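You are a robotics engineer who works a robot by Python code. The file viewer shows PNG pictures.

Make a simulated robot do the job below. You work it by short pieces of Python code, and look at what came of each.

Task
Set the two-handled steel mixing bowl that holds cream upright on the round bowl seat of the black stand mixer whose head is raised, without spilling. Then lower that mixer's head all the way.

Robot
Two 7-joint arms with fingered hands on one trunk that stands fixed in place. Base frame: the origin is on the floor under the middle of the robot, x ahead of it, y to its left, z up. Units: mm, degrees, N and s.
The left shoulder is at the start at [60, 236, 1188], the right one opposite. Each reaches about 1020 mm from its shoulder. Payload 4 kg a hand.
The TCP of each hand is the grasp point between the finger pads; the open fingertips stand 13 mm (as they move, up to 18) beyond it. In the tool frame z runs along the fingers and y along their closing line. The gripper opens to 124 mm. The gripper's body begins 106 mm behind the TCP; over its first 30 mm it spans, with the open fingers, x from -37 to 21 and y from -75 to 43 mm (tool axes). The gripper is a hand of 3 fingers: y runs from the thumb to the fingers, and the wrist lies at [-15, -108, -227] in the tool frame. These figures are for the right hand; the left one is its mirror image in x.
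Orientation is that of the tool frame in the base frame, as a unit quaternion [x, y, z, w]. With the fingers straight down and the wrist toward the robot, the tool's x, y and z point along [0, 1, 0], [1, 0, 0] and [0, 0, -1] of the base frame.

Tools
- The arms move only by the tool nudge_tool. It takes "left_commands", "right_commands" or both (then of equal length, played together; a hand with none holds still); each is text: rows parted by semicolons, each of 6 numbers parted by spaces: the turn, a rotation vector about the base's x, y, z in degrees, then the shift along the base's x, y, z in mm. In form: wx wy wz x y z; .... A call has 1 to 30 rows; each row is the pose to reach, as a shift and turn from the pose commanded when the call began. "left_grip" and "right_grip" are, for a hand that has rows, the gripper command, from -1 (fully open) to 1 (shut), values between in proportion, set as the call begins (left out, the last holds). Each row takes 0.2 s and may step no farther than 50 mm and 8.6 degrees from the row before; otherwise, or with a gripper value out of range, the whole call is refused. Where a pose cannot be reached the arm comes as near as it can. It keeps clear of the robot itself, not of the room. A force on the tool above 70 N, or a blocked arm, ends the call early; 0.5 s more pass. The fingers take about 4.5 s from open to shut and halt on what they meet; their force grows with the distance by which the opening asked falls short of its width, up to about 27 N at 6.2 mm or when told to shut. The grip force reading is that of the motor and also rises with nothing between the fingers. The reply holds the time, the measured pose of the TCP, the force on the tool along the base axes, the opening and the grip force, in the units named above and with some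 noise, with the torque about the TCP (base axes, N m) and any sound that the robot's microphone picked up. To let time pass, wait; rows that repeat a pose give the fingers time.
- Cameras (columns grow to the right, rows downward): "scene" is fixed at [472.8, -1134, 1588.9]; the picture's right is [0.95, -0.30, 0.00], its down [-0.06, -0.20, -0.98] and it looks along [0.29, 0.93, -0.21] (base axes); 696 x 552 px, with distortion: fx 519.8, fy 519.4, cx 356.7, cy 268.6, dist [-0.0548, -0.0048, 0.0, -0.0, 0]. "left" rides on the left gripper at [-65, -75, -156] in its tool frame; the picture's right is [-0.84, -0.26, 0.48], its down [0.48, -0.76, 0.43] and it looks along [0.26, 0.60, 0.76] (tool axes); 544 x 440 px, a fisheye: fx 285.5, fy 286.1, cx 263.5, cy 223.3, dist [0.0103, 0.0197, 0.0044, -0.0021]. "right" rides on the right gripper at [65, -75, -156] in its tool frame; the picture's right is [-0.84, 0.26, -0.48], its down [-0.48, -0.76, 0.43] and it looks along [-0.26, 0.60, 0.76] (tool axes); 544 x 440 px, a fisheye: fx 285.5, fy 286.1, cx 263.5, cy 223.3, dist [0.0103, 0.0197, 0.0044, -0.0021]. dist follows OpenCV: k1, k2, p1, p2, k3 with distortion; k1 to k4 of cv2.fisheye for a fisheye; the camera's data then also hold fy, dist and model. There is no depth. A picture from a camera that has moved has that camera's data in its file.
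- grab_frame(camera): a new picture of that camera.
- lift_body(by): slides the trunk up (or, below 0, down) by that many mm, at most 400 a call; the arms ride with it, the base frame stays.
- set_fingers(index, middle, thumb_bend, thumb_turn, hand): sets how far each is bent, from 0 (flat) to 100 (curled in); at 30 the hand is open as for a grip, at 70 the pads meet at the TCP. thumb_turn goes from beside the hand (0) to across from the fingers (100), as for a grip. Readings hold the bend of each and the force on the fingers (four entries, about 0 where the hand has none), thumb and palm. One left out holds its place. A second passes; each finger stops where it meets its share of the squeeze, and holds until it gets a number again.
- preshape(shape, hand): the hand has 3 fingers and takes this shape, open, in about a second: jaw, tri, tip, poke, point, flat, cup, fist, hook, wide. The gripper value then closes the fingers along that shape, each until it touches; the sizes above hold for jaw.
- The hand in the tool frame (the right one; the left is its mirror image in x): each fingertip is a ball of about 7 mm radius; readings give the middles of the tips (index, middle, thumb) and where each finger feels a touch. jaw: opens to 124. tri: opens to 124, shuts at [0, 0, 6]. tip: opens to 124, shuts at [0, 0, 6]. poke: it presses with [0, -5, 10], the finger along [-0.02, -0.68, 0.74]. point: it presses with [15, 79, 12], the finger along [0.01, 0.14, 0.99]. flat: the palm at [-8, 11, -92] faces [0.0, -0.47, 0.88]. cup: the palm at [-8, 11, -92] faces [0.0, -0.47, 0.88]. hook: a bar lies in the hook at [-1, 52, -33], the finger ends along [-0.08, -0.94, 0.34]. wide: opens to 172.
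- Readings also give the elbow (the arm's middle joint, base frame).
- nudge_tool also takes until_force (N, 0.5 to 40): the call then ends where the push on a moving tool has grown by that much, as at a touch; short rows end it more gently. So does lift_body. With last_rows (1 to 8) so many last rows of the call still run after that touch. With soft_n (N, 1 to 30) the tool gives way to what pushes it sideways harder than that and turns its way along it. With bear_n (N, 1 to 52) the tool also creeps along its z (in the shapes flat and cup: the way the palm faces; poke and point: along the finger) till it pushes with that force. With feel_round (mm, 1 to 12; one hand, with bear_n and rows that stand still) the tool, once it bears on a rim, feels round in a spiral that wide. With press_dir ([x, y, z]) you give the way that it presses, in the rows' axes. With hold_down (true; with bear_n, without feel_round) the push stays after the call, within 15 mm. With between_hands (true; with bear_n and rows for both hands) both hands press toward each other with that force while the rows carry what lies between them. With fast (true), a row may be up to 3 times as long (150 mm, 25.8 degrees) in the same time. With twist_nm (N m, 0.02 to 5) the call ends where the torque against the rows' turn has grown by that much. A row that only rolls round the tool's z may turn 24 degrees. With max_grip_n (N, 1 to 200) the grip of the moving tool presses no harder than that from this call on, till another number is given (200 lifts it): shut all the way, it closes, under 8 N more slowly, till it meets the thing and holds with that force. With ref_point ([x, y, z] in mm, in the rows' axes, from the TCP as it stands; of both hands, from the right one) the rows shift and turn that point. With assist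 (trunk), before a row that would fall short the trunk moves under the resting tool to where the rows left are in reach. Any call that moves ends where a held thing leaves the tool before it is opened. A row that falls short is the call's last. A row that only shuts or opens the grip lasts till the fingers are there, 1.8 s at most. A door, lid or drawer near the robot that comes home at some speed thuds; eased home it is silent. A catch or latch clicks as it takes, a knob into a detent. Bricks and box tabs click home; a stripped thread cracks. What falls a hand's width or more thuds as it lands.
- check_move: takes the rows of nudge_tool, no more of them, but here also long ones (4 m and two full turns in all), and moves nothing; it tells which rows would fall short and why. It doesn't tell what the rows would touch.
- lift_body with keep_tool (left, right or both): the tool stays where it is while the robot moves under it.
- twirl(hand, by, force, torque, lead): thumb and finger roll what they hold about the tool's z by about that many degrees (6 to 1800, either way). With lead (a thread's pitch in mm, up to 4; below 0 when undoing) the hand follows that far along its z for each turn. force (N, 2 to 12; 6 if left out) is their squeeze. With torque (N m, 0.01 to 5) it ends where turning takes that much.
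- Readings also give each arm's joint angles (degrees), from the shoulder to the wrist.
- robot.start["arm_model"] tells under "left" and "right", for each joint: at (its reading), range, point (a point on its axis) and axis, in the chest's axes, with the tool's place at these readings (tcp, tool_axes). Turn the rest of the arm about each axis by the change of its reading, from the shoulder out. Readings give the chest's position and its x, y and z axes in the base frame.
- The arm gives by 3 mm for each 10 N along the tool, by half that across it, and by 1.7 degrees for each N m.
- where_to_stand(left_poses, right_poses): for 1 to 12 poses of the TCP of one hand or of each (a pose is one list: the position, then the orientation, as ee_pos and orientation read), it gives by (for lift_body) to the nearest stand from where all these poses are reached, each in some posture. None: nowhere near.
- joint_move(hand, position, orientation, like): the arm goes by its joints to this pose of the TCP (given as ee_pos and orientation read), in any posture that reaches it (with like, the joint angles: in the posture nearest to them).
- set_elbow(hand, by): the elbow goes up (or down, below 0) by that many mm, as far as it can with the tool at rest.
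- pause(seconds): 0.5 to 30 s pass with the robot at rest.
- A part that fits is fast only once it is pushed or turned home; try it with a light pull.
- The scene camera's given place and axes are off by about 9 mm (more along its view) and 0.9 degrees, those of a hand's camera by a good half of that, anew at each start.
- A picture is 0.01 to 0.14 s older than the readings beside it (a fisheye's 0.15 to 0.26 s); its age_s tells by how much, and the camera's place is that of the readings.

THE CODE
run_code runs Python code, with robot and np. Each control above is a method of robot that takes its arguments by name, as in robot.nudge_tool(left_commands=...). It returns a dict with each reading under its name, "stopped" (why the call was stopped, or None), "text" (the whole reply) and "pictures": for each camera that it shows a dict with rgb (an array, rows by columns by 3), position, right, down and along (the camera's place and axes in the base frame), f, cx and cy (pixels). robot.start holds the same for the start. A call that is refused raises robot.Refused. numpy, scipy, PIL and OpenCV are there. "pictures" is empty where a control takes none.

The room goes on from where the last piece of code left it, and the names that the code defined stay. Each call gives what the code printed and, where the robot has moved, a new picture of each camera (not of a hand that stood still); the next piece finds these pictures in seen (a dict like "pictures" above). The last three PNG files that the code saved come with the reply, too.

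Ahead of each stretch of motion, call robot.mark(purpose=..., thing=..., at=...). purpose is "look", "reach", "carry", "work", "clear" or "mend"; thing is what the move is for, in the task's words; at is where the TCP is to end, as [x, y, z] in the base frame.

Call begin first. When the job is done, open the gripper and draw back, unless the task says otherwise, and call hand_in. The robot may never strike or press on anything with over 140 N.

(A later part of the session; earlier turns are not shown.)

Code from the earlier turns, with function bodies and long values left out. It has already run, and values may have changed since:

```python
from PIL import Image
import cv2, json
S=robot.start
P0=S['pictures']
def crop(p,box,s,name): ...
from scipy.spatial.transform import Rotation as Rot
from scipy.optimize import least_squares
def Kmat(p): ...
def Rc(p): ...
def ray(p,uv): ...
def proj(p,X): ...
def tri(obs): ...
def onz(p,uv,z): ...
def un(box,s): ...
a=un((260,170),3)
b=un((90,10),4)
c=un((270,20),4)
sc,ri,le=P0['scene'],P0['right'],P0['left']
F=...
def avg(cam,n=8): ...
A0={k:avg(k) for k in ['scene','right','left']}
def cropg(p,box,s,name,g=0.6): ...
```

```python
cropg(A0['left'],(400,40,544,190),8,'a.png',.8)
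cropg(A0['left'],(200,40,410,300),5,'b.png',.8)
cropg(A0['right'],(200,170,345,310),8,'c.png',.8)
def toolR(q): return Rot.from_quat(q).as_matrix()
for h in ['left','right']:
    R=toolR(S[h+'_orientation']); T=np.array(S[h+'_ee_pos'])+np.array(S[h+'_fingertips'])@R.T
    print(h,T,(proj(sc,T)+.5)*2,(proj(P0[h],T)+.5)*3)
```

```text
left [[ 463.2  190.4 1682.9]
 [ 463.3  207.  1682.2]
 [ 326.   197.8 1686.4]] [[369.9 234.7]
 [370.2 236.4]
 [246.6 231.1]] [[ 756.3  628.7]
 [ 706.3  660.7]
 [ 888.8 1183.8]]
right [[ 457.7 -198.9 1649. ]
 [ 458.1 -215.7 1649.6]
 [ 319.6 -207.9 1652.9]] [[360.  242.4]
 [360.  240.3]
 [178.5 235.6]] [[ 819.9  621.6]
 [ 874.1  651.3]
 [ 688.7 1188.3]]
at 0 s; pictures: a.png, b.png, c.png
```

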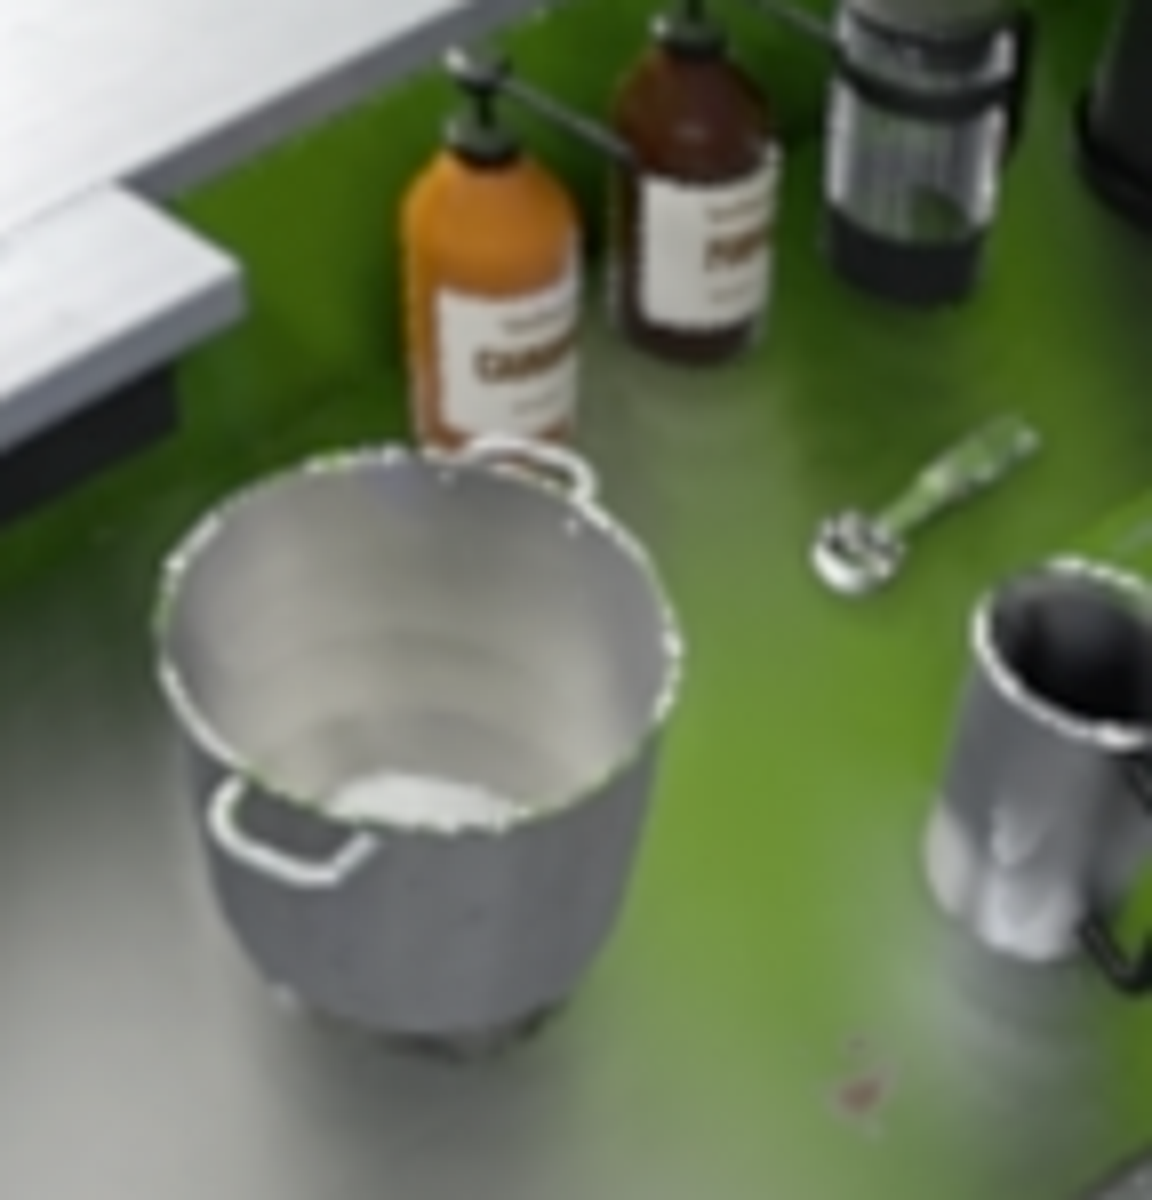

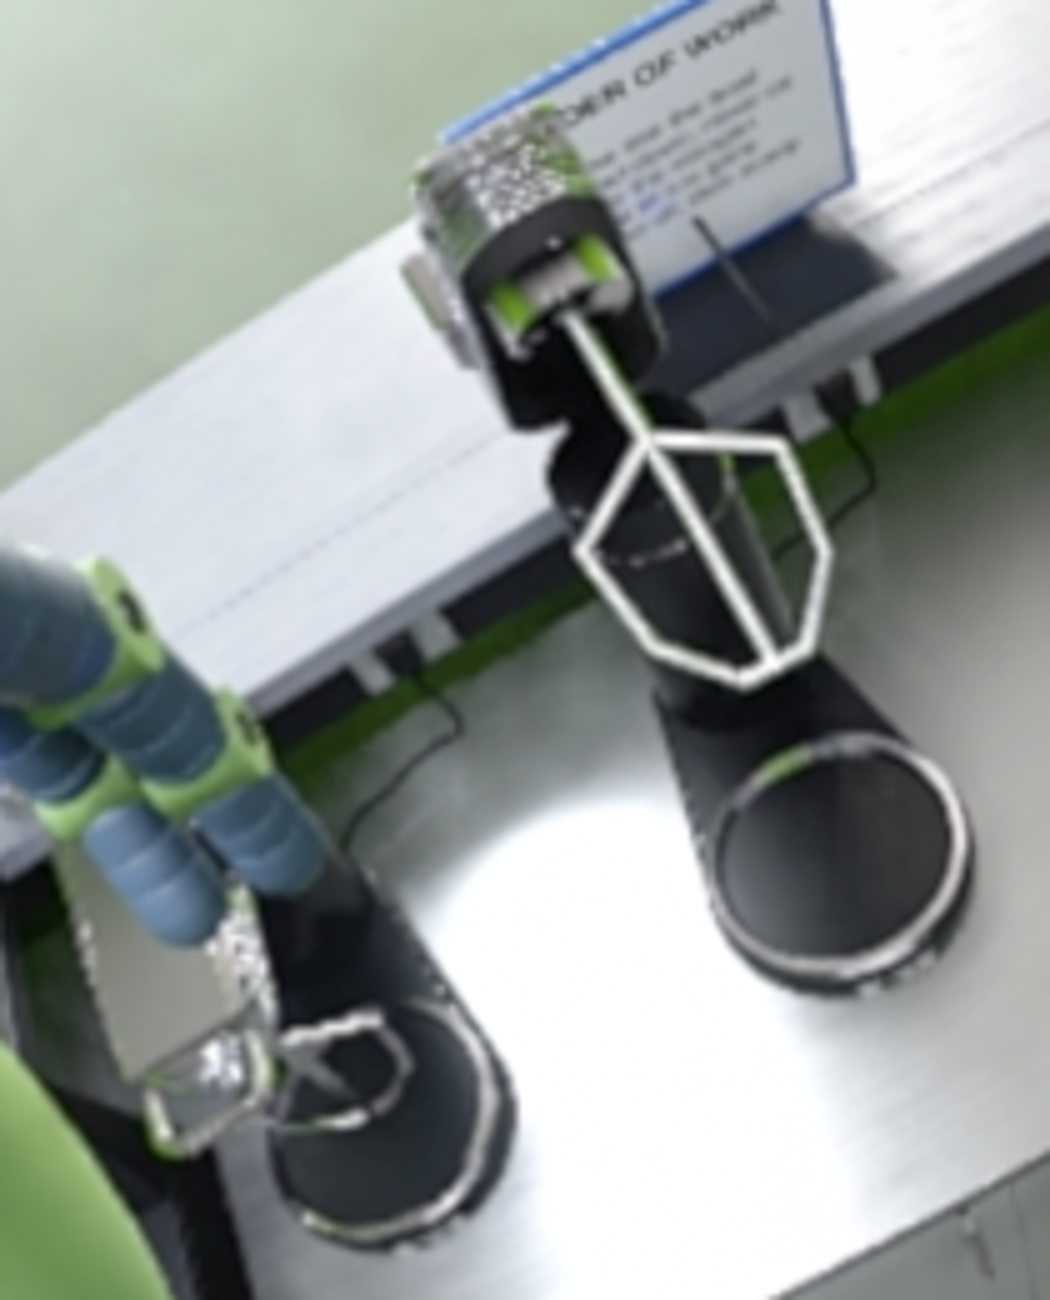

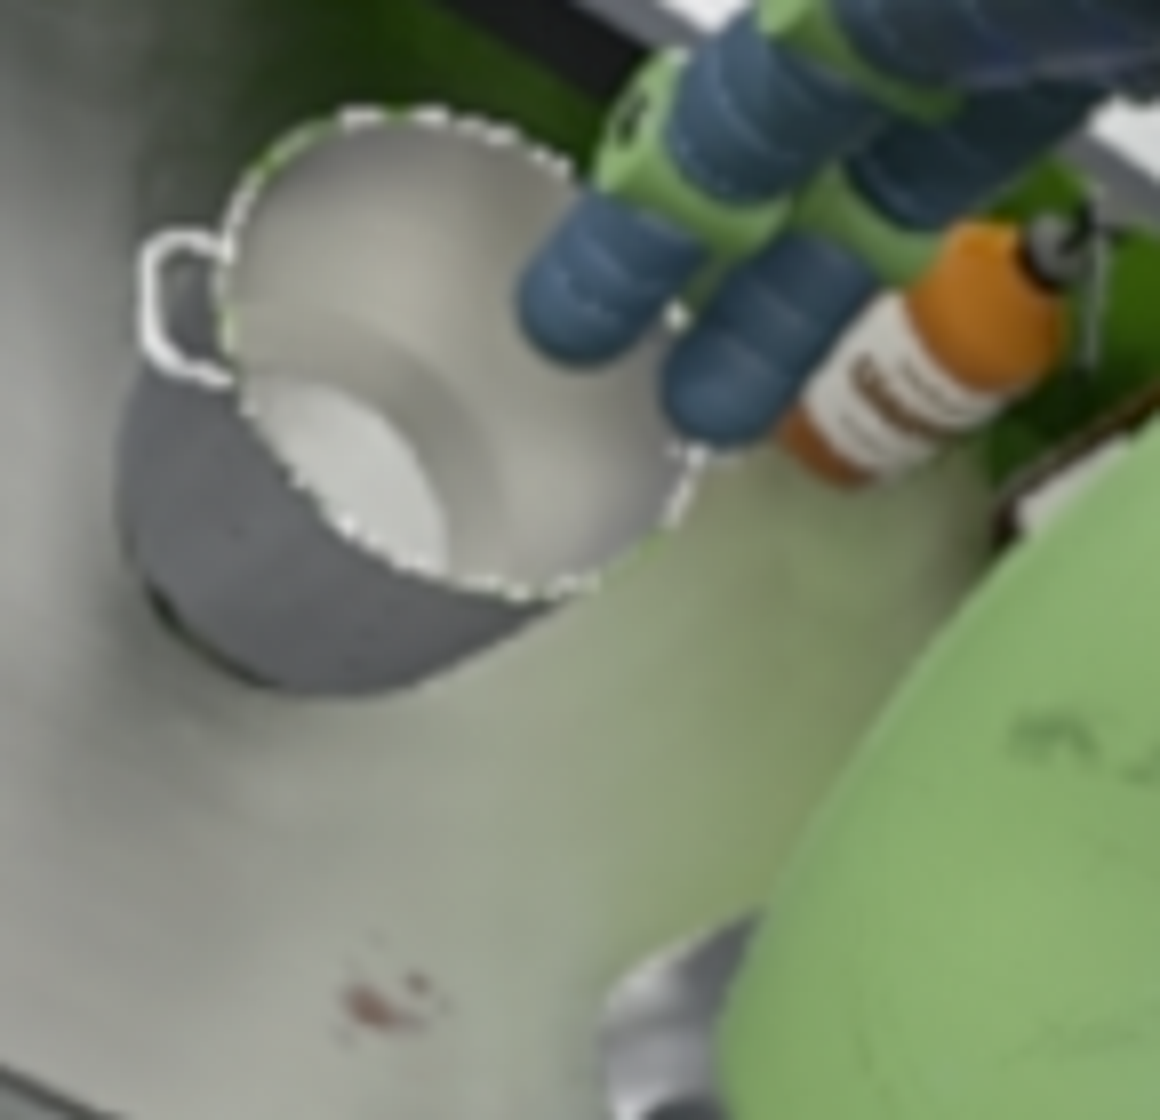

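```python
cropg(A0['scene'],(40,0,200,140),8,'a.png',.6)
cropg(A0['scene'],(450,220,696,552),4,'b.png',.7)
cropg(A0['right'],(170,20,320,170),8,'c.png',.8)
```

```text
at 0 s; pictures: a.png, b.png, c.png
```

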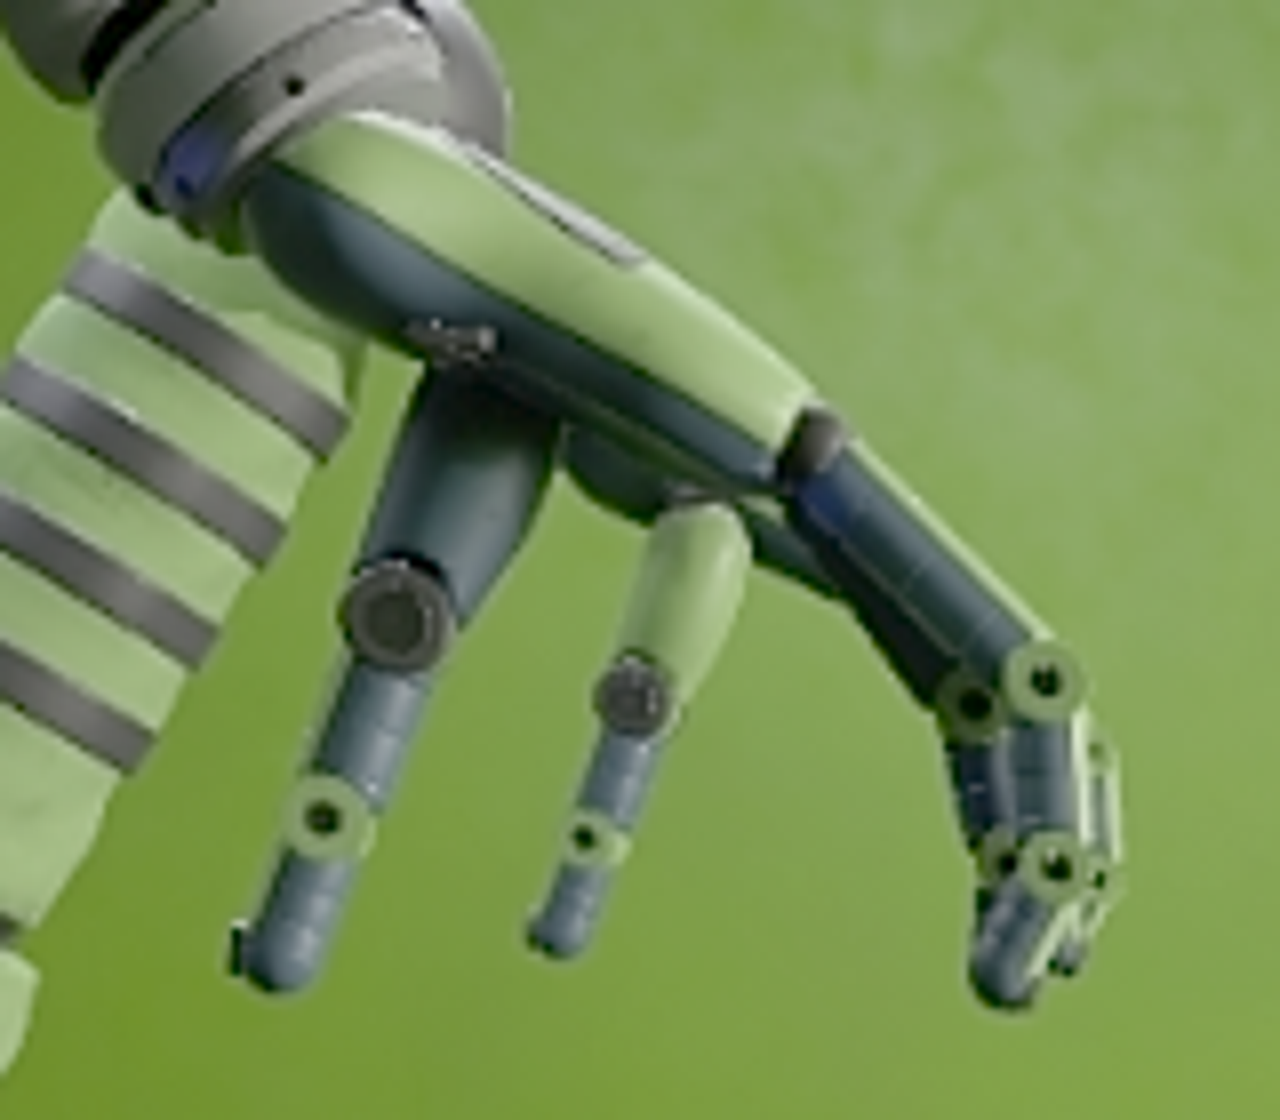

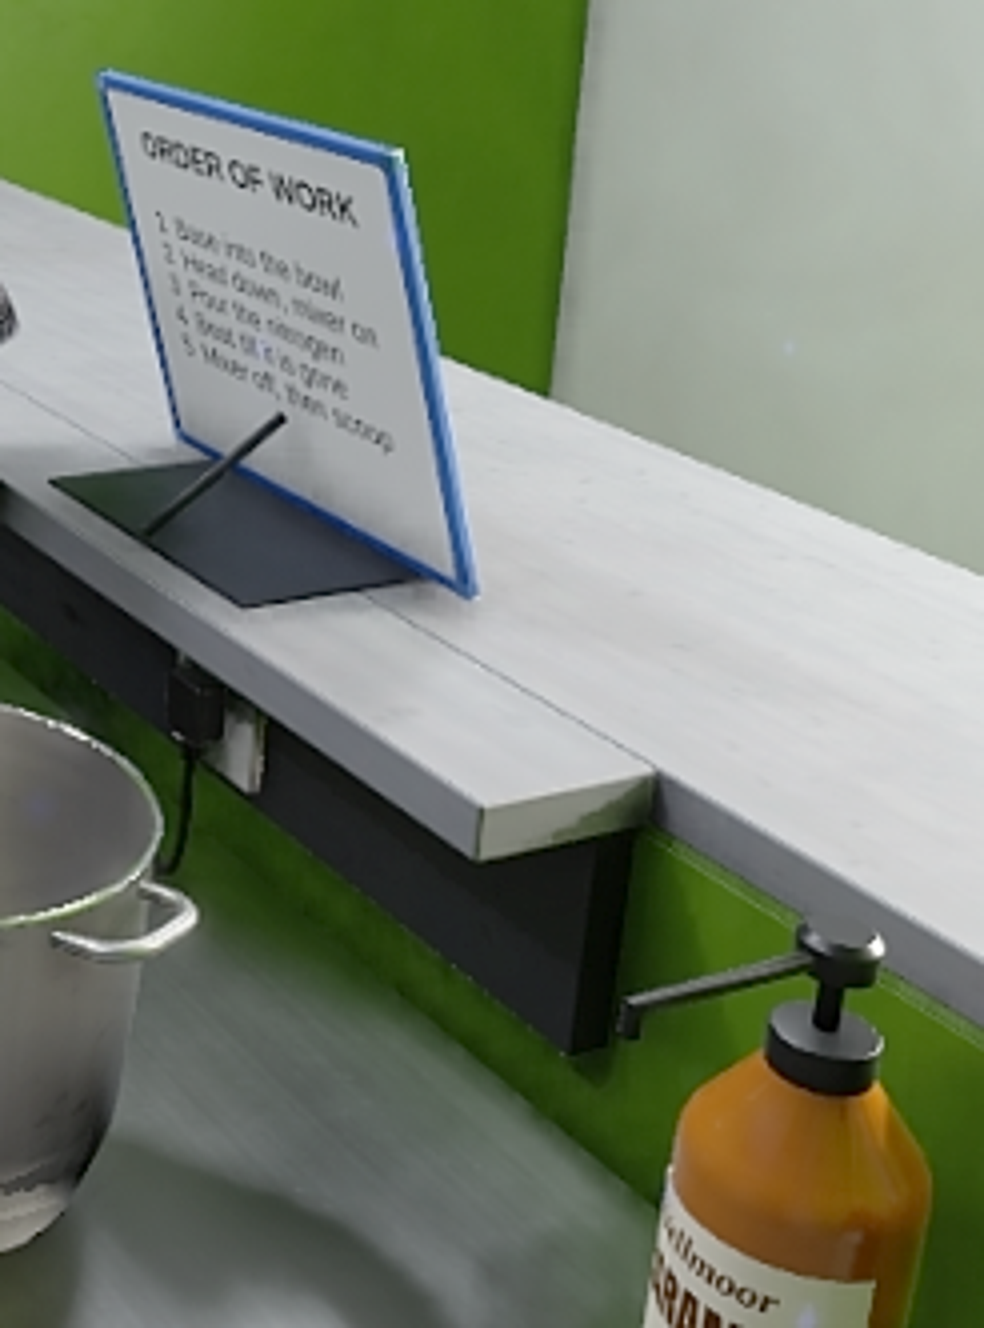

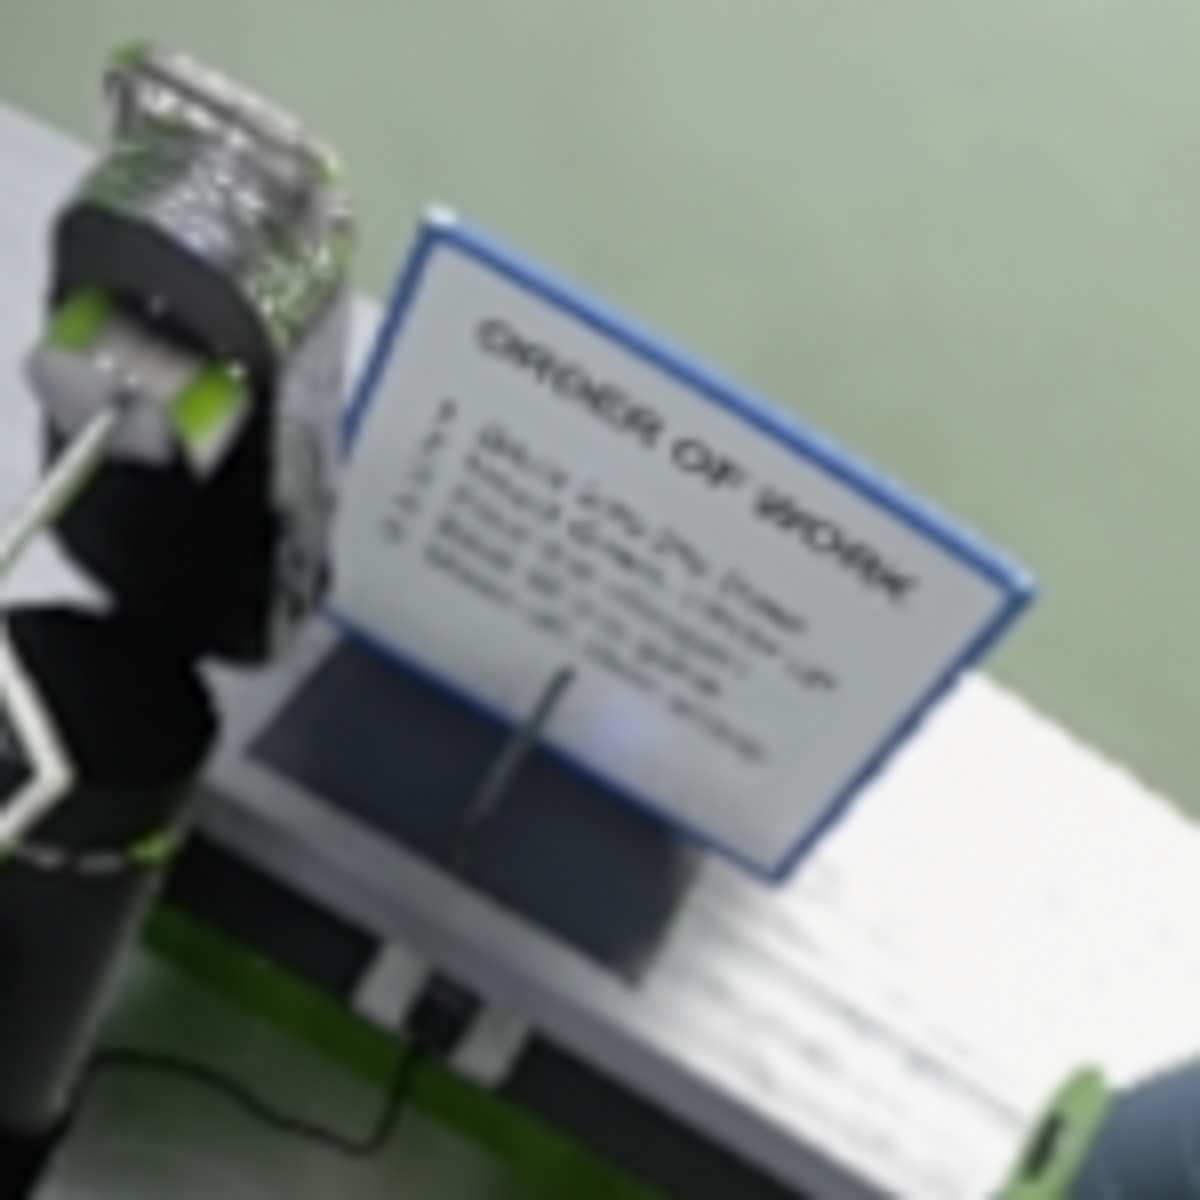

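```python
for k in A0: A0[k]['cam']=k
sc,ri,le=A0['scene'],A0['right'],A0['left']
def corr(p,e):
    q=dict(p); R=Rc(p)
    u,_,vt=np.linalg.svd(R); R=u@vt
    q['position']=p['position']+R.T@e[3:]
    R2=Rot.from_rotvec(np.radians(e[:3])).as_matrix()@R
    q['right'],q['down'],q['along']=R2
    return q
sH=un((265,180),7); sB=un((295,375),6); rM=un((0,10),6); lB=un((400,40),8); lM=un((200,40),5); rB=un((200,170),8); sF=un((40,0),8); sS=un((450,220),4); rS=un((170,20),8); f3=un((0,0),3); f2=un((0,0),2)
def tipsW(r,h): return np.array(r[h+'_ee_pos'])+np.array(r[h+'_fingertips'])@toolR(r[h+'_orientation']).T
TL,TR=tipsW(S,'left'),tipsW(S,'right')
KN=[(sc,sF(281,957),TR[2],.7),(sc,sF(562,934),TL[2],.7),(sc,sF(1005,972),TR[1],1.0),
    (ri,rB(580,303),TR[0],1.5),(ri,rB(724,385),TR[1],1.5),(le,lM(286,855),TL[0],1.5),(le,lM(185,905),TL[1],1.5)]
PT={'signTR':[(sc,sS(391,158)),(ri,rS(1026,592)),(le,f3(1087,85))],
'signTL':[(sc,sS(103,80)),(ri,rS(433,229))],
'signBR':[(sc,sS(466,592)),(ri,rS(775,877)),(le,lM(851,180))],
'rodtop':[(sc,sS(283,417)),(ri,rS(567,672)),(le,lM(698,221))],
'plateL':[(sc,sS(49,481)),(ri,rS(243,755))],
'plateR':[(sc,sS(245,607)),(ri,rS(638,990)),(le,lM(897,278))],
'shelf1':[(sc,sS(480,808)),(le,lB(241,268))],
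'shelf2':[(sc,sS(655,768)),(le,lB(116,181))],
'neck':[(sc,sH(648,553)),(ri,rM(996,512)),(le,lM(647,440))],
'btip':[(sc,sH(340,768)),(ri,rM(812,762)),(le,lM(775,668))],
'bL1':[(ri,rM(838,512)),(le,lM(583,552)),(sc,sH(527,573))],
'bR1':[(ri,rM(1066,641)),(le,lM(783,446))],
'bL3':[(ri,rM(781,738)),(le,lM(742,684))],
'bR3':[(ri,rM(848,784)),(le,lM(806,652))],
'stain':[(ri,rB(368,1008)),(le,lB(860,1092))],
'pump':[(sc,sS(826,1035)),(le,lB(483,128)),(ri,rB(1060,246))],
'hLa':[(ri,rB(228,377)),(le,lB(370,838))],
'hLm':[(ri,rB(150,302)),(le,lB(265,862)),(sc,sB(497,143))],
'hRm':[(sc,sB(1168,477)),(le,lB(540,450))],
'hd2L':[(ri,rM(72,508)),(le,lM(168,1147)),(sc,sH(45,662))],
'hd2R':[(ri,rM(158,562)),(le,lM(268,1085)),(sc,sH(60,697))],
'hd1L':[(ri,rS(125,60)),(sc,sH(762,80))],
'hd1R':[(ri,rS(325,168)),(sc,sH(815,75)),(le,lM(545,112))],
}
CI={'rim':([868,-346,1119,110],[(sc,[sB(*u) for u in [(455,270),(490,185),(600,128),(760,105),(900,120),(1020,160),(1120,220),(1170,305),(1130,385),(1040,433),(900,458),(750,455),(640,427),(540,382),(480,330)]]),
   (ri,[rB(*u) for u in [(225,260),(255,180),(360,117),(430,118),(500,133),(555,163),(692,460),(675,515),(580,585),(515,592),(410,563),(345,525),(300,480),(248,405),(227,330)]]),
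   (le,[lB(*u) for u in [(162,625),(177,563),(212,520),(320,466),(385,453),(605,520),(650,575),(675,655),(662,710),(590,790),(500,825),(440,827),(330,815),(215,745),(170,680)]])]),
 'seat':([821,47,972,85],[(sc,[sB(*u) for u in [(100,185),(130,130),(200,93),(290,80),(380,88),(450,107),(130,235),(200,265),(300,277),(400,268)]]),
   (ri,[rM(*u) for u in [(668,1060),(690,990),(750,940),(820,932),(900,962),(950,1015),(972,1075),(950,1140),(890,1185),(820,1198),(750,1183),(690,1130)]]),
   (le,[lM(*u) for u in [(712,865),(730,805),(780,762),(855,740),(920,760),(955,810),(958,865),(925,930),(870,962),(810,968),(750,945),(720,905)]])]),
 'seat2':([821,450,972,85],[(sc,[a(*u) for u in [(60,558),(90,533),(125,524),(190,525),(230,545),(215,567),(180,579),(130,583),(85,577)]]),
   (ri,[rM(*u) for u in [(163,780),(175,835),(220,878),(280,893),(350,880),(415,835),(188,735)]]),
   (le,[lM(*u) for u in [(310,1220),(370,1232),(440,1205),(485,1150),(490,1100),(465,1035),(430,1005)]])]),
 'band':([1040,47,1180,55],[(sc,[sH(*u) for u in [(903,1020),(940,1044),(1030,1058),(1120,1058),(1180,1047),(1208,1033)]]),
   (ri,[rM(*u) for u in [(968,600),(987,662),(1040,700),(1085,706),(1135,693)]]),
   (le,[lM(*u) for u in [(577,513),(612,555),(640,560),(680,547),(722,500),(727,460)]])]),
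}
CAMS=['scene','right','left']
def circ_res(p,uvs,c):
    t=np.linspace(0,2*np.pi,361)
    C=np.c_[c[0]+c[3]*np.cos(t),c[1]+c[3]*np.sin(t),np.full_like(t,c[2])]
    U=proj(p,C); uvs=np.array(uvs)
    D=uvs[:,None]-((U[1:]+U[:-1])/2)[None]; i=np.argmin((D**2).sum(-1),1)
    T=U[i+1]-U[i]; T/=np.linalg.norm(T,axis=1)[:,None]; d=uvs-U[i]
    return d[:,0]*T[:,1]-d[:,1]*T[:,0]
def BA(verbose=True):
    global E,PX,CX,COV
    pk=list(PT);ck=list(CI)
    x0=np.r_[np.zeros(18),np.concatenate([tri(PT[k])[0] for k in pk]),np.concatenate([CI[k][0] for k in ck])]
    def unpack(x): return {c:x[6*i:6*i+6] for i,c in enumerate(CAMS)},{k:x[18+3*i:21+3*i] for i,k in enumerate(pk)},{k:x[18+3*len(pk)+4*i:22+3*len(pk)+4*i] for i,k in enumerate(ck)}
    def f(x):
        E,PX,CX=unpack(x); r=[]; cache={}
        def cp(p):
            if id(p) not in cache: cache[id(p)]=corr(p,E[p['cam']])
            return cache[id(p)]
        r+=list(E['scene']/[.6,.6,.6,5,5,8]);r+=list(E['right']/[.33,.33,.33,3,3,4]);r+=list(E['left']/[.33,.33,.33,3,3,4])
        for p,uv,X,s in KN: r+=list((proj(cp(p),X)-uv)/s)
        for k in pk:
            for p,uv in PT[k]: r+=list((proj(cp(p),PX[k])-uv)/.6)
        for k in ck:
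            for p,uvs in CI[k][1]: r+=list(circ_res(cp(p),uvs,CX[k])/.8)
        return np.array(r)
    o=least_squares(f,x0,loss='soft_l1',x_scale='jac')
    E,PX,CX=unpack(o.x); sd=np.sqrt(np.diag(np.linalg.inv(o.jac.T@o.jac))); sE,sP,sC=unpack(sd)
    if verbose:
        with np.printoptions(precision=2):
            for c in CAMS: print(c,E[c],sE[c])
        print([np.round(proj(C(p),X)-uv,1).tolist() for p,uv,X,s in KN])
        for k in pk: print(k,PX[k],sP[k],[np.round(proj(C(p),PX[k])-uv,1).tolist() for p,uv in PT[k]])
        for k in ck: print(k,CX[k],sC[k],[round(float(np.sqrt(np.mean(circ_res(C(p),u,CX[k])**2))),2) for p,u in CI[k][1]])
def C(p): return corr(p,E[p['cam']])
BA()
```

```text
scene [ 0.16 -0.79 -0.22 10.33 -4.02 -4.33] [0.18 0.2  0.18 4.61 3.38 6.16]
right [ 0.08  0.15 -0.29  0.57 -0.52 -4.47] [0.21 0.2  0.18 1.19 1.21 2.08]
left [ 0.01  0.37 -0.   -1.3  -1.2   4.08] [0.21 0.27 0.17 1.69 1.14 3.  ]
[[-0.4, 0.2], [0.3, -0.4], [0.4, 0.4], [0.5, -0.2], [0.3, -0.9], [-1.9, -0.3], [1.3, 0.6]]
signTR [1196.2 -254.8 1380.1] [5.6 3.2 3.8] [[-0.1, 0.2], [-0.0, -0.1], [0.0, -0.4]]
signTL [1195.8   34.2 1377.8] [6.  3.8 4. ] [[0.0, -0.0], [-0.0, 0.0]]
signBR [1273.9 -254.3 1125.6] [6.7 3.9 5.3] [[0.2, -0.3], [-0.0, 0.5], [-0.1, 0.4]]
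rodtop [1246.9 -110.4 1186.3] [6.4 3.7 4.9] [[-0.2, 0.2], [0.3, 0.0], [-0.3, -0.1]]
plateL [1148.5   -1.5 1119.1] [5.9 4.2 5.2] [[0.1, -0.1], [-0.1, 0.1]]
plateR [1151.  -218.  1118.2] [5.7 3.5 5. ] [[-0.1, 0.2], [-0.0, -0.2], [0.0, -0.2]]
shelf1 [1122.5 -446.7 1117. ] [5.9 4.1 5.1] [[0.0, -0.0], [0.0, 0.1]]
shelf2 [1224.4 -447.9 1119.3] [6.7 4.3 5.3] [[-0.0, 0.0], [-0.0, -0.1]]
neck [ 877.5   55.6 1343.7] [3.6 2.4 3.3] [[0.1, -0.2], [0.2, -0.1], [0.0, 0.5]]
btip [ 766.    61.6 1273.1] [3.1 2.4 3.4] [[0.0, -0.2], [0.2, 0.6], [-0.4, 0.0]]
bL1 [ 849.6  114.3 1326.3] [3.5 2.5 3.3] [[0.4, -0.2], [-0.1, 0.2], [-0.2, 0.1]]
bR1 [ 843.7   -2.5 1327.7] [5.7 2.3 5.9] [[-0.3, 0.4], [-0.2, -0.5]]
bL3 [ 766.    79.2 1276.5] [5.  2.5 6.2] [[-0.3, 0.4], [-0.2, -0.5]]
bR3 [ 763.    43.4 1276.2] [4.8 2.3 5.8] [[-0.2, 0.3], [-0.1, -0.3]]
stain [ 684.3 -457.2  929.1] [ 6.7  7.2 14.2] [[0.1, -0.2], [0.1, 0.2]]
pump [1139.5 -627.  1108.6] [6.3 4.6 5.3] [[0.1, -0.1], [-0.2, 0.2], [0.0, 0.5]]
hLa [ 811.2 -260.3 1111.6] [6.8 4.  9.4] [[-0.2, 0.3], [-0.1, -0.3]]
hLm [ 829.3 -221.5 1105.8] [3.7 2.9 4.4] [[-0.1, -0.1], [0.1, -0.0], [0.0, 0.0]]
hRm [ 937.5 -471.  1103.6] [4.8 4.3 5. ] [[0.2, -0.2], [0.3, 1.2]]
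hd2L [ 726.5  474.7 1222.2] [3.7 5.3 4.6] [[-0.3, -0.3], [0.1, -0.4], [-0.2, 0.3]]
hd2R [ 723.7  405.5 1224.5] [3.7 4.7 4.7] [[0.4, 0.1], [0.0, 1.8], [0.4, -0.5]]
hd1L [ 931.8   88.5 1507.1] [4.3 3.1 3. ] [[-0.2, 0.4], [0.2, -0.5]]
hd1R [ 924.9   18.4 1511.6] [3.8 2.3 2.7] [[-0.5, -0.4], [0.1, 0.2], [0.4, -0.3]]
rim [ 885.1 -346.6 1114.3  109.7] [4.  3.  4.3 0.8] [0.36, 0.26, 0.21]
seat [844.1  56.8 957.4  91. ] [4.3 3.3 5.4 0.9] [0.48, 0.49, 0.27]
seat2 [835.4 443.4 953.1  91.4] [4.7 5.5 6.  1.3] [0.42, 0.42, 0.54]
band [-1439.3 -1149.2  1154.5  2720.7] [44298.8 21020.4     8.5 49026.8] [5.09, 5.05, 7.5]
at 0 s; pictures: none, as the robot has not moved
```

```python
for k in ['rim','seat','seat2']: CI[k]=(list(CX[k]),CI[k][1])
bandobs=CI.pop('band')[1]
BA(False)
for k in CX: print(k,CX[k])
for k in ['stain','hLm','hRm','hd1L','hd1R','hd2L','hd2R','btip','neck','bL1','bR1']: print(k,PX[k])
with np.printoptions(precision=2): print(E)
def fitc(obs,c0): 
    o=least_squares(lambda c:np.concatenate([circ_res(C(p),u,c) for p,u in obs]),c0); return o.x,np.sqrt(np.mean(o.fun**2))
print('band',fitc(bandobs,[1070,50,1170,55]))
def overlay(p,box,s,name,curves=(),pts=(),g=.7):
    im=(255*(p['rgb']/255.)**g).astype(np.uint8)
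    im=Image.fromarray(im).crop(box); im=np.array(im.resize((im.width*s,im.height*s),Image.BICUBIC))
    q=C(p); cols=[(255,0,0),(0,255,255),(255,0,255),(255,255,0),(0,0,255)]
    for i,cv in enumerate(curves):
        U=(proj(q,cv)-box[:2]+.5)*s-.5
        cv2.polylines(im,[np.round(U*16).astype(np.int32)],False,cols[i%5],1,cv2.LINE_AA,4)
    for X in pts:
        U=(proj(q,X)-box[:2]+.5)*s-.5; cv2.circle(im,tuple(int(v) for v in np.round(U)),4,(255,0,0),1)
    Image.fromarray(im).save(name)
def circ(x,y,z,r):
    t=np.linspace(0,2*np.pi,121); return np.c_[x+r*np.cos(t),y+r*np.sin(t),np.full_like(t,z)]
bx,by,bz,br=CX['rim']
# silhouette profile
for uv in [(458,400),(467,550),(478,680),(500,750),(530,820),(543,855),(1143,530),(1125,620),(1105,730),(1085,780),(1050,850),(1028,890)]:
    q=C(sc); d=ray(q,sB(*uv)); o=q['position']
    t=((np.array([bx,by])-o[:2])@d[:2])/(d[:2]@d[:2]); X=o+t*d; print(uv,round(np.hypot(X[0]-bx,X[1]-by),1),round(X[2],1))
bot=[sB(*u) for u in [(548,862),(600,905),(680,942),(760,963),(830,968),(900,958),(970,932),(1020,897)]]
o=least_squares(lambda c:circ_res(C(sc),bot,[bx,by,c[0],c[1]]),[920,80]);print('bottom',o.x,o.fun)
o=least_squares(lambda c:circ_res(C(sc),[sB(*u) for u in [(105,312),(150,345),(220,368),(300,376),(380,368),(440,355)]],[*CX['seat'][:2],c[0],c[1]]),[920,95]);print('base bottom',o.x,o.fun)
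def ony(p,uv,y):
    d=ray(p,uv); return p['position']+d*(y-p['position'][1])/d[1]
for n,uv in dict(headbackbottom=(1238,918),headbacktop=(1325,850),coltopL=(900,908),coltopR=(1216,905),nosebottom=(775,205),shaft=(822,430),nosetop=(915,160)).items(): print(n,ony(C(sc),sH(*uv),50))
for uv in [(0,563),(400,818),(800,1005)]: print('edge',onz(C(ri),f3(*uv),915))
print('jug',tri([(C(le),lB(1075,565)),(C(sc),sB(735,1020))]), onz(C(le),lB(1010,900),915))
```

```text
rim [ 885.3 -346.7 1114.4  109.7]
seat [844.5  56.8 957.3  91.1]
seat2 [835.9 443.5 952.7  91.5]
stain [ 684.7 -457.6  928.7]
hLm [ 829.5 -221.6 1105.8]
hRm [ 937.7 -471.1 1103.8]
hd1L [ 931.8   88.4 1507.1]
hd1R [ 924.9   18.3 1511.7]
hd2L [ 726.9  475.  1221.8]
hd2R [ 724.   405.8 1224.1]
btip [ 766.2   61.5 1273.1]
neck [ 877.7   55.5 1343.7]
bL1 [ 849.8  114.3 1326.2]
bR1 [ 843.9   -2.5 1327.7]
{'scene': array([ 0.18, -0.81, -0.2 , 10.17, -4.6 , -4.49]), 'right': array([ 0.08,  0.14, -0.29,  0.55, -0.54, -4.42]), 'left': array([-0.01,  0.39, -0.  , -1.21, -1.11,  3.86])}
band (array([1036.8,   48.1, 1158.8,   56.8]), np.float64(0.5396273296943902))
(458, 400) 107.9 1066.2
(467, 550) 104.6 1012.3
(478, 680) 100.7 964.2
(500, 750) 93.3 937.4
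(530, 820) 83.2 910.3
(543, 855) 78.8 896.6
(1143, 530) 106.8 1039.0
(1125, 620) 103.3 1006.3
(1105, 730) 99.6 965.6
(1085, 780) 94.5 945.9
(1050, 850) 85.1 917.3
(1028, 890) 79.1 900.6
bottom [930.   88.1] [-0.7 -0.3  0.2 -0.1 -0.2  0.1  0.4  0.5]
base bottom [913.8  94. ] [ 0.1  0.2  0.2  0.1  0.1 -0.7]
headbackbottom [1112.6   50.  1187.7]
headbacktop [1148.8   50.  1211.3]
coltopL [ 973.3   50.  1205.1]
coltopR [1103.    50.  1193.8]
nosebottom [ 922.3   50.  1465.2]
shaft [ 940.6   50.  1384.9]
nosetop [ 974.7   50.  1479.4]
edge [588.8 481.8 915. ]
edge [583.2 -81.  915. ]
edge [ 585.5 -581.7  915. ]
jug (array([ 743.5, -617.7, 1100.8]), [array([1.2, 1.9]), array([ 4.4, -3.4])]) [ 727.5 -607.5  915. ]
at 0 s; pictures: none, as the robot has not moved
```

```python
for z in [910,914,918,922]:
    o=least_squares(lambda c:circ_res(C(sc),bot,[bx,by,z,c[0]]),[80]);print('bottom',z,o.x,o.fun)
sx,sy,sz,sr=CX['seat']
overlay(sc,(295,375,515,552),6,'a.png',[circ(bx,by,bz,br),circ(bx,by,915,72),circ(bx,by,930,86),circ(bx,by,965,99),circ(sx,sy,sz,sr),circ(sx,sy,sz-6,sr-6)])
cropg(sc,(298,378,388,445),14,'b.png',.5)
cropg(sc,(270,330,390,385),11,'c.png',.5)
```

```text
bottom 910 [71.8] [-3.9 -0.2  2.4  2.8  2.6  2.   0.  -3.5]
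bottom 914 [74.7] [-3.2 -0.2  1.8  2.1  1.9  1.6  0.1 -2.6]
bottom 918 [77.8] [-2.5 -0.2  1.4  1.5  1.3  1.1  0.2 -1.7]
bottom 922 [81.1] [-1.8 -0.3  0.9  0.9  0.7  0.8  0.3 -0.9]
at 0 s; pictures: a.png, b.png, c.png
```

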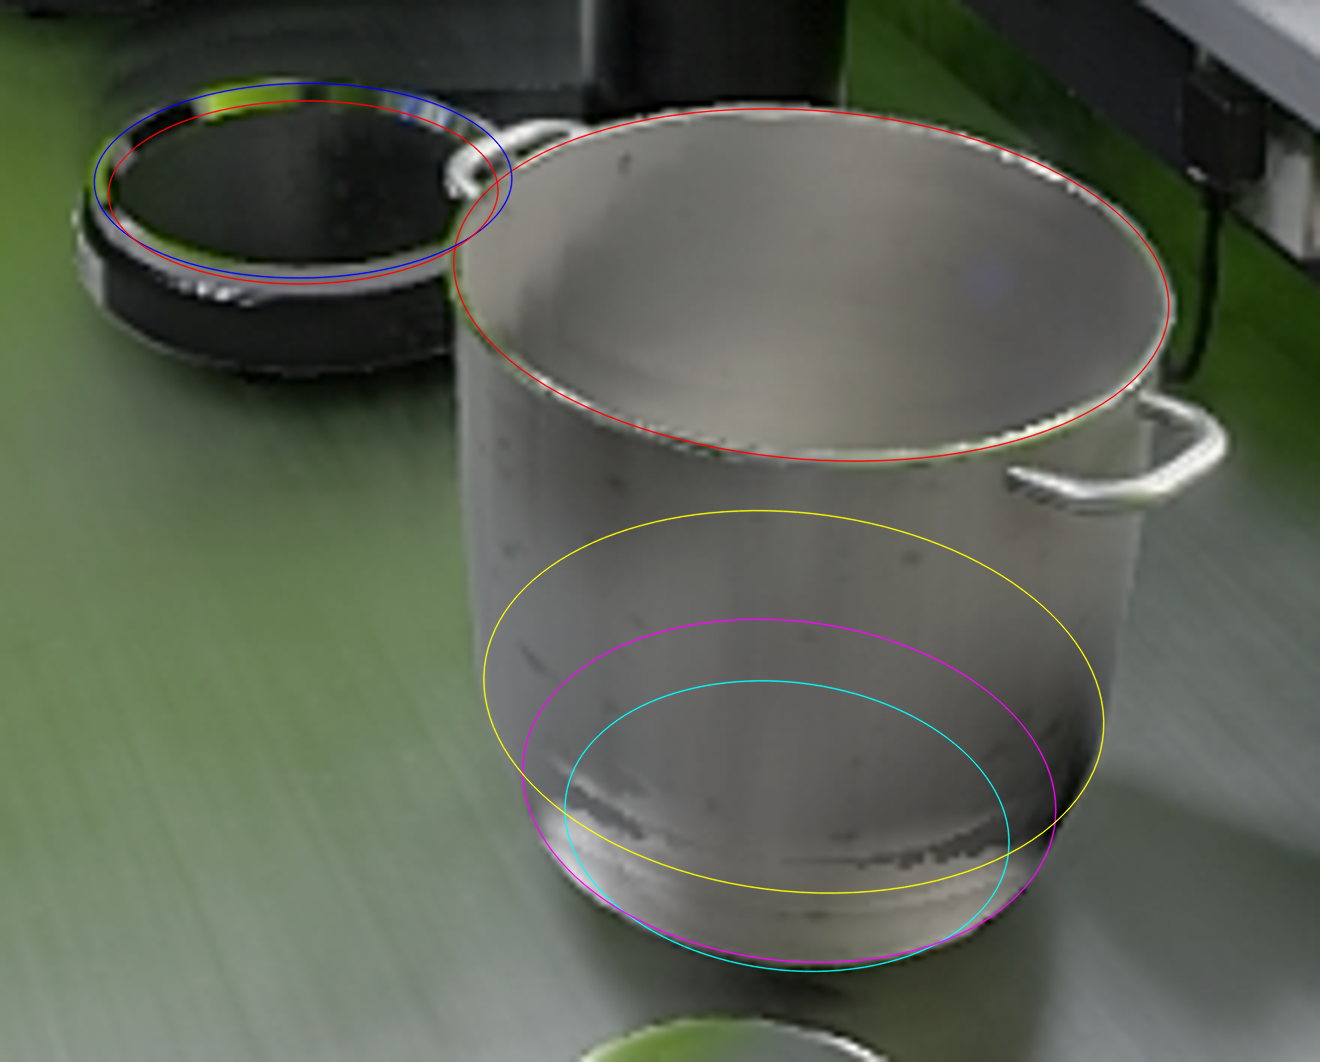

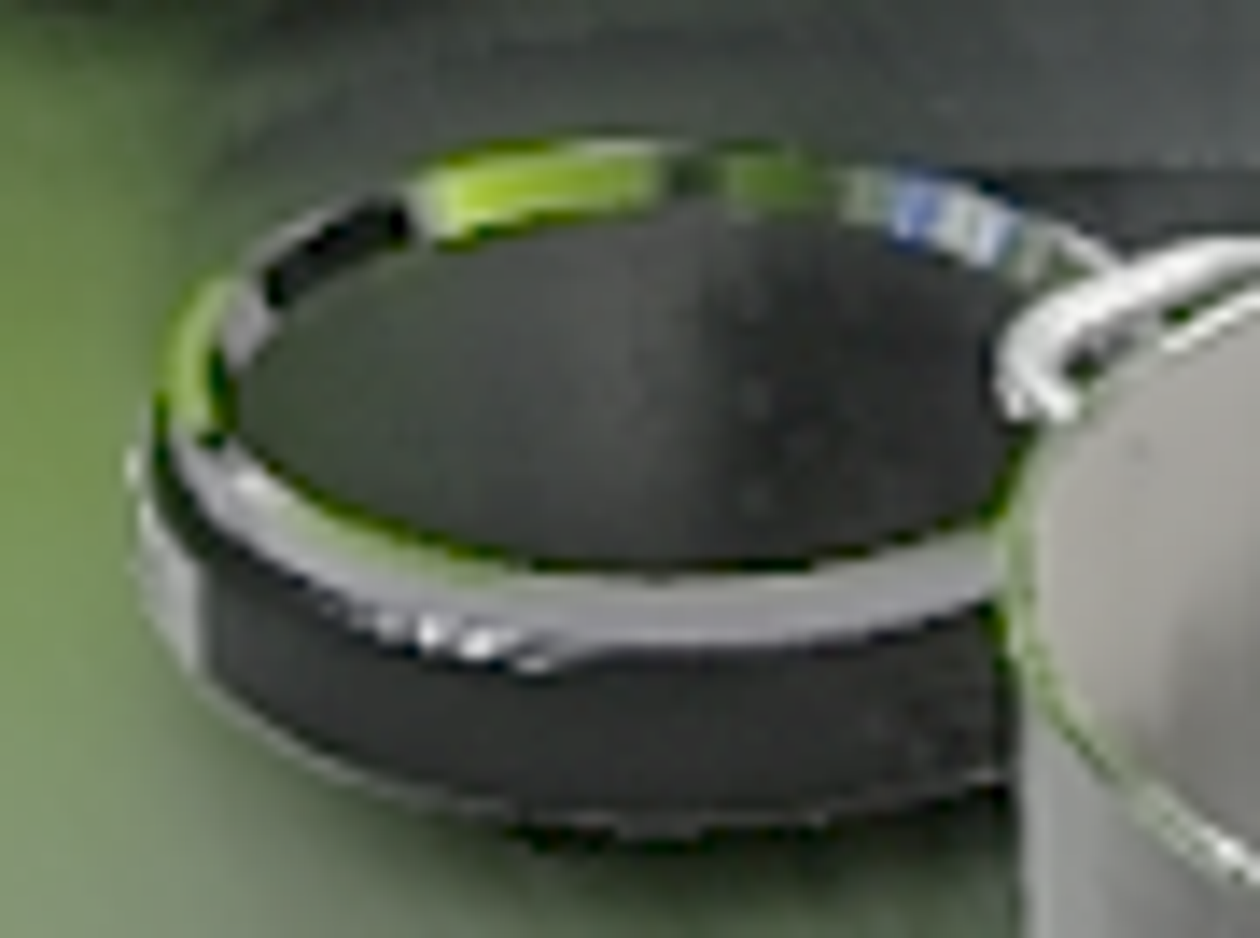

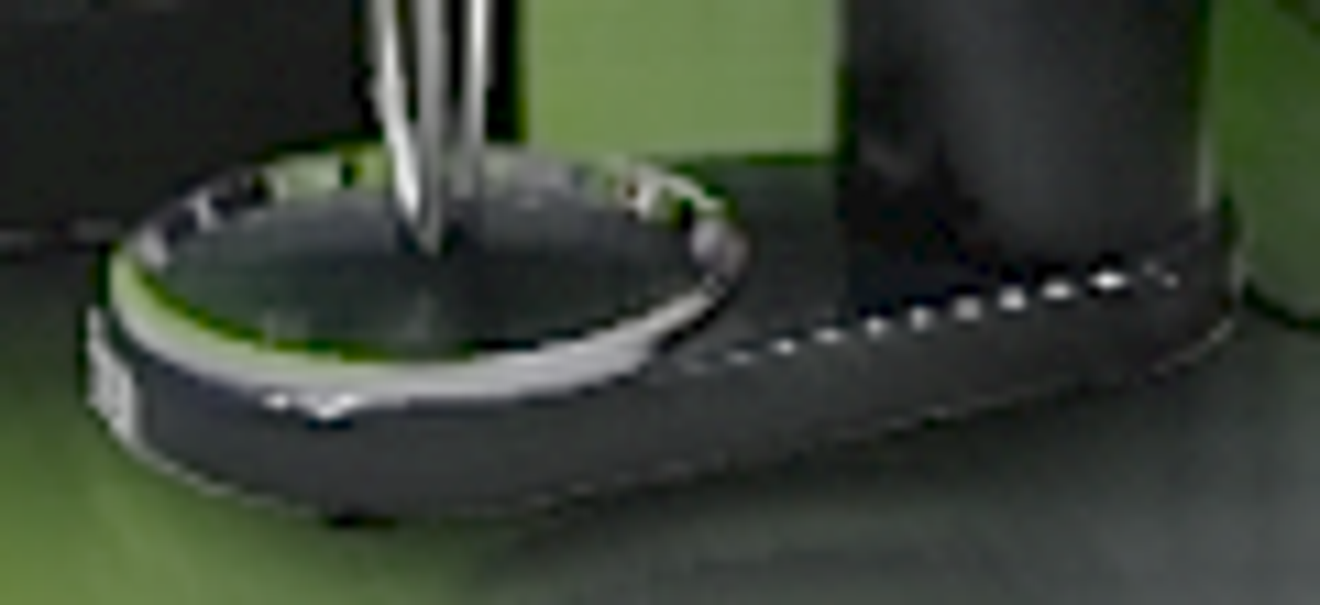

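```python
RR=toolR(S['right_orientation']); pr=np.array(S['right_ee_pos'])
for n,uv,x in [('mcp',(815,440),-20),('pip',(1045,680),-20),('dip',(1057,868),-18),('tip',(1005,972),-9),('tbase',(490,385),0),('tmcp',(395,617),-12),('tip_ip',(322,818),-9),('ttip',(281,957),0),('palm1',(780,495),-22),('palm2',(420,365),-22),('palm3',(270,270),-22),('back1',(800,385),-10),('back2',(430,125),-10),('fl1',(130,180),-15),('fl2',(440,20),-15)]:
    X=ony(C(sc),sF(*uv),pr[1]+x); print(n,RR.T@(X-pr))
for n,u1,u2 in [('tmcp',(395,617),(835,995)),('tip',(322,818),(708,1120))]:
    X=tri([(C(sc),sF(*u1)),(C(ri),f3(*u2))]); print(n,RR.T@(X[0]-pr),X[1])
jug=[(sc,[sB(*u) for u in [(585,1058),(640,1032),(730,1021),(820,1033),(880,1057)]]),(le,[lB(*u) for u in [(983,630),(1000,585),(1070,566),(1135,585),(1005,680),(1060,725),(1115,737)]])]
print('jug',fitc(jug,[735,-640,1080,45]))
for n,uv in [('a',(1012,473)),('b',(1085,493)),('c',(1150,487)),('d',(1215,445)),('e',(1190,410)),('f',(1142,400))]:
    X=onz(C(sc),sB(*uv),1104); d=X[:2]-[bx,by]; print(n,X,np.hypot(*d).round(1),np.degrees(np.arctan2(d[1],d[0])).round(1))
AM=S['arm_model']
def fk(h,q,chest=(0.5,-0.4,1187.),full=False):
    m=AM[h]; R=np.eye(3); t=np.zeros(3); pts=[]
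    for i in range(7):
        p=np.array(m['point'][i]); ax=np.array(m['axis'][i]); ax=ax/np.linalg.norm(ax)
        pts.append(R@p+t+chest)
        Ri=Rot.from_rotvec(ax*np.radians(q[i]-m['at'][i])).as_matrix()
        t=t+R@(p-Ri@p); R=R@Ri
    P=R@np.array(m['tcp'])+t+chest; T=R@np.array(m['tool_axes']).T
    return (P,T,np.array(pts)) if full else (P,T)
def ik(h,P,T,q0,chest=(0.5,-0.4,1187.),w=.05):
    lo,hi=np.array(AM[h]['range']).T; q0=np.clip(q0,lo+.01,hi-.01)
    def f(q):
        p,t=fk(h,q,chest); return np.r_[p-P,np.degrees(Rot.from_matrix(t@T.T).as_rotvec())*4,w*(q-q0)]
    o=least_squares(f,q0,bounds=(lo,hi)); return o.x,np.linalg.norm(o.fun[:6])
print(fk('left',S['left_joint angles'],full=True))
```

```text
mcp [-19.9  39.5 -96.5]
pip [-20.   80.2 -52.1]
dip [-18.1  80.3 -15.8]
tip [-9.1 68.8  4.3]
tbase [   0.2  -21.7 -108.2]
tmcp [-11.9 -40.6 -62.2]
tip_ip [ -8.9 -57.3 -24.4]
ttip [  0.1 -68.6   1.5]
palm1 [-21.9  32.5 -85.6]
palm2 [ -21.8  -31.3 -107.5]
palm3 [ -21.7  -56.6 -123.8]
back1 [  -9.9   36.8 -108.5]
back2 [  -9.7  -28.  -154.1]
fl1 [ -14.7  -81.1 -140.6]
fl2 [ -14.7  -24.3 -172.2]
tmcp [ 16.4 -45.2 -65.7] [array([-0.4,  0.1]), array([ 0.4, -1.5])]
tip [ 11.5 -60.8 -26.2] [array([-0.1,  0. ]), array([ 0. , -0.3])]
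jug (array([ 737.1, -627. , 1061.6,   50.5]), np.float64(0.27178235967267966))
a [ 896.5 -455.5 1104. ] 109.4 -84.1
b [ 910.7 -471.1 1104. ] 127.0 -78.4
c [ 929.4 -474.5 1104. ] 135.2 -70.9
d [ 958.5 -462.  1104. ] 136.6 -57.6
e [ 962.1 -443.4 1104. ] 123.6 -51.6
f [ 951.8 -434.  1104. ] 109.8 -52.7
(array([ 392.1,  196.7, 1688.1]), array([[-0.,  1.,  0.],
       [ 1.,  0.,  0.],
       [ 0.,  0., -1.]]), array([[  59.8,  176.2, 1025.7],
       [  59.6,  235.2, 1187.3],
       [  64.3,  225.9, 1306.2],
       [ 113.6,  211. , 1582.4],
       [ 146.3,  206.3, 1703.2],
       [ 284.2,  211.7, 1914.6],
       [ 326.4,  211.7, 1858.8]]))
at 0 s; pictures: none, as the robot has not moved
```

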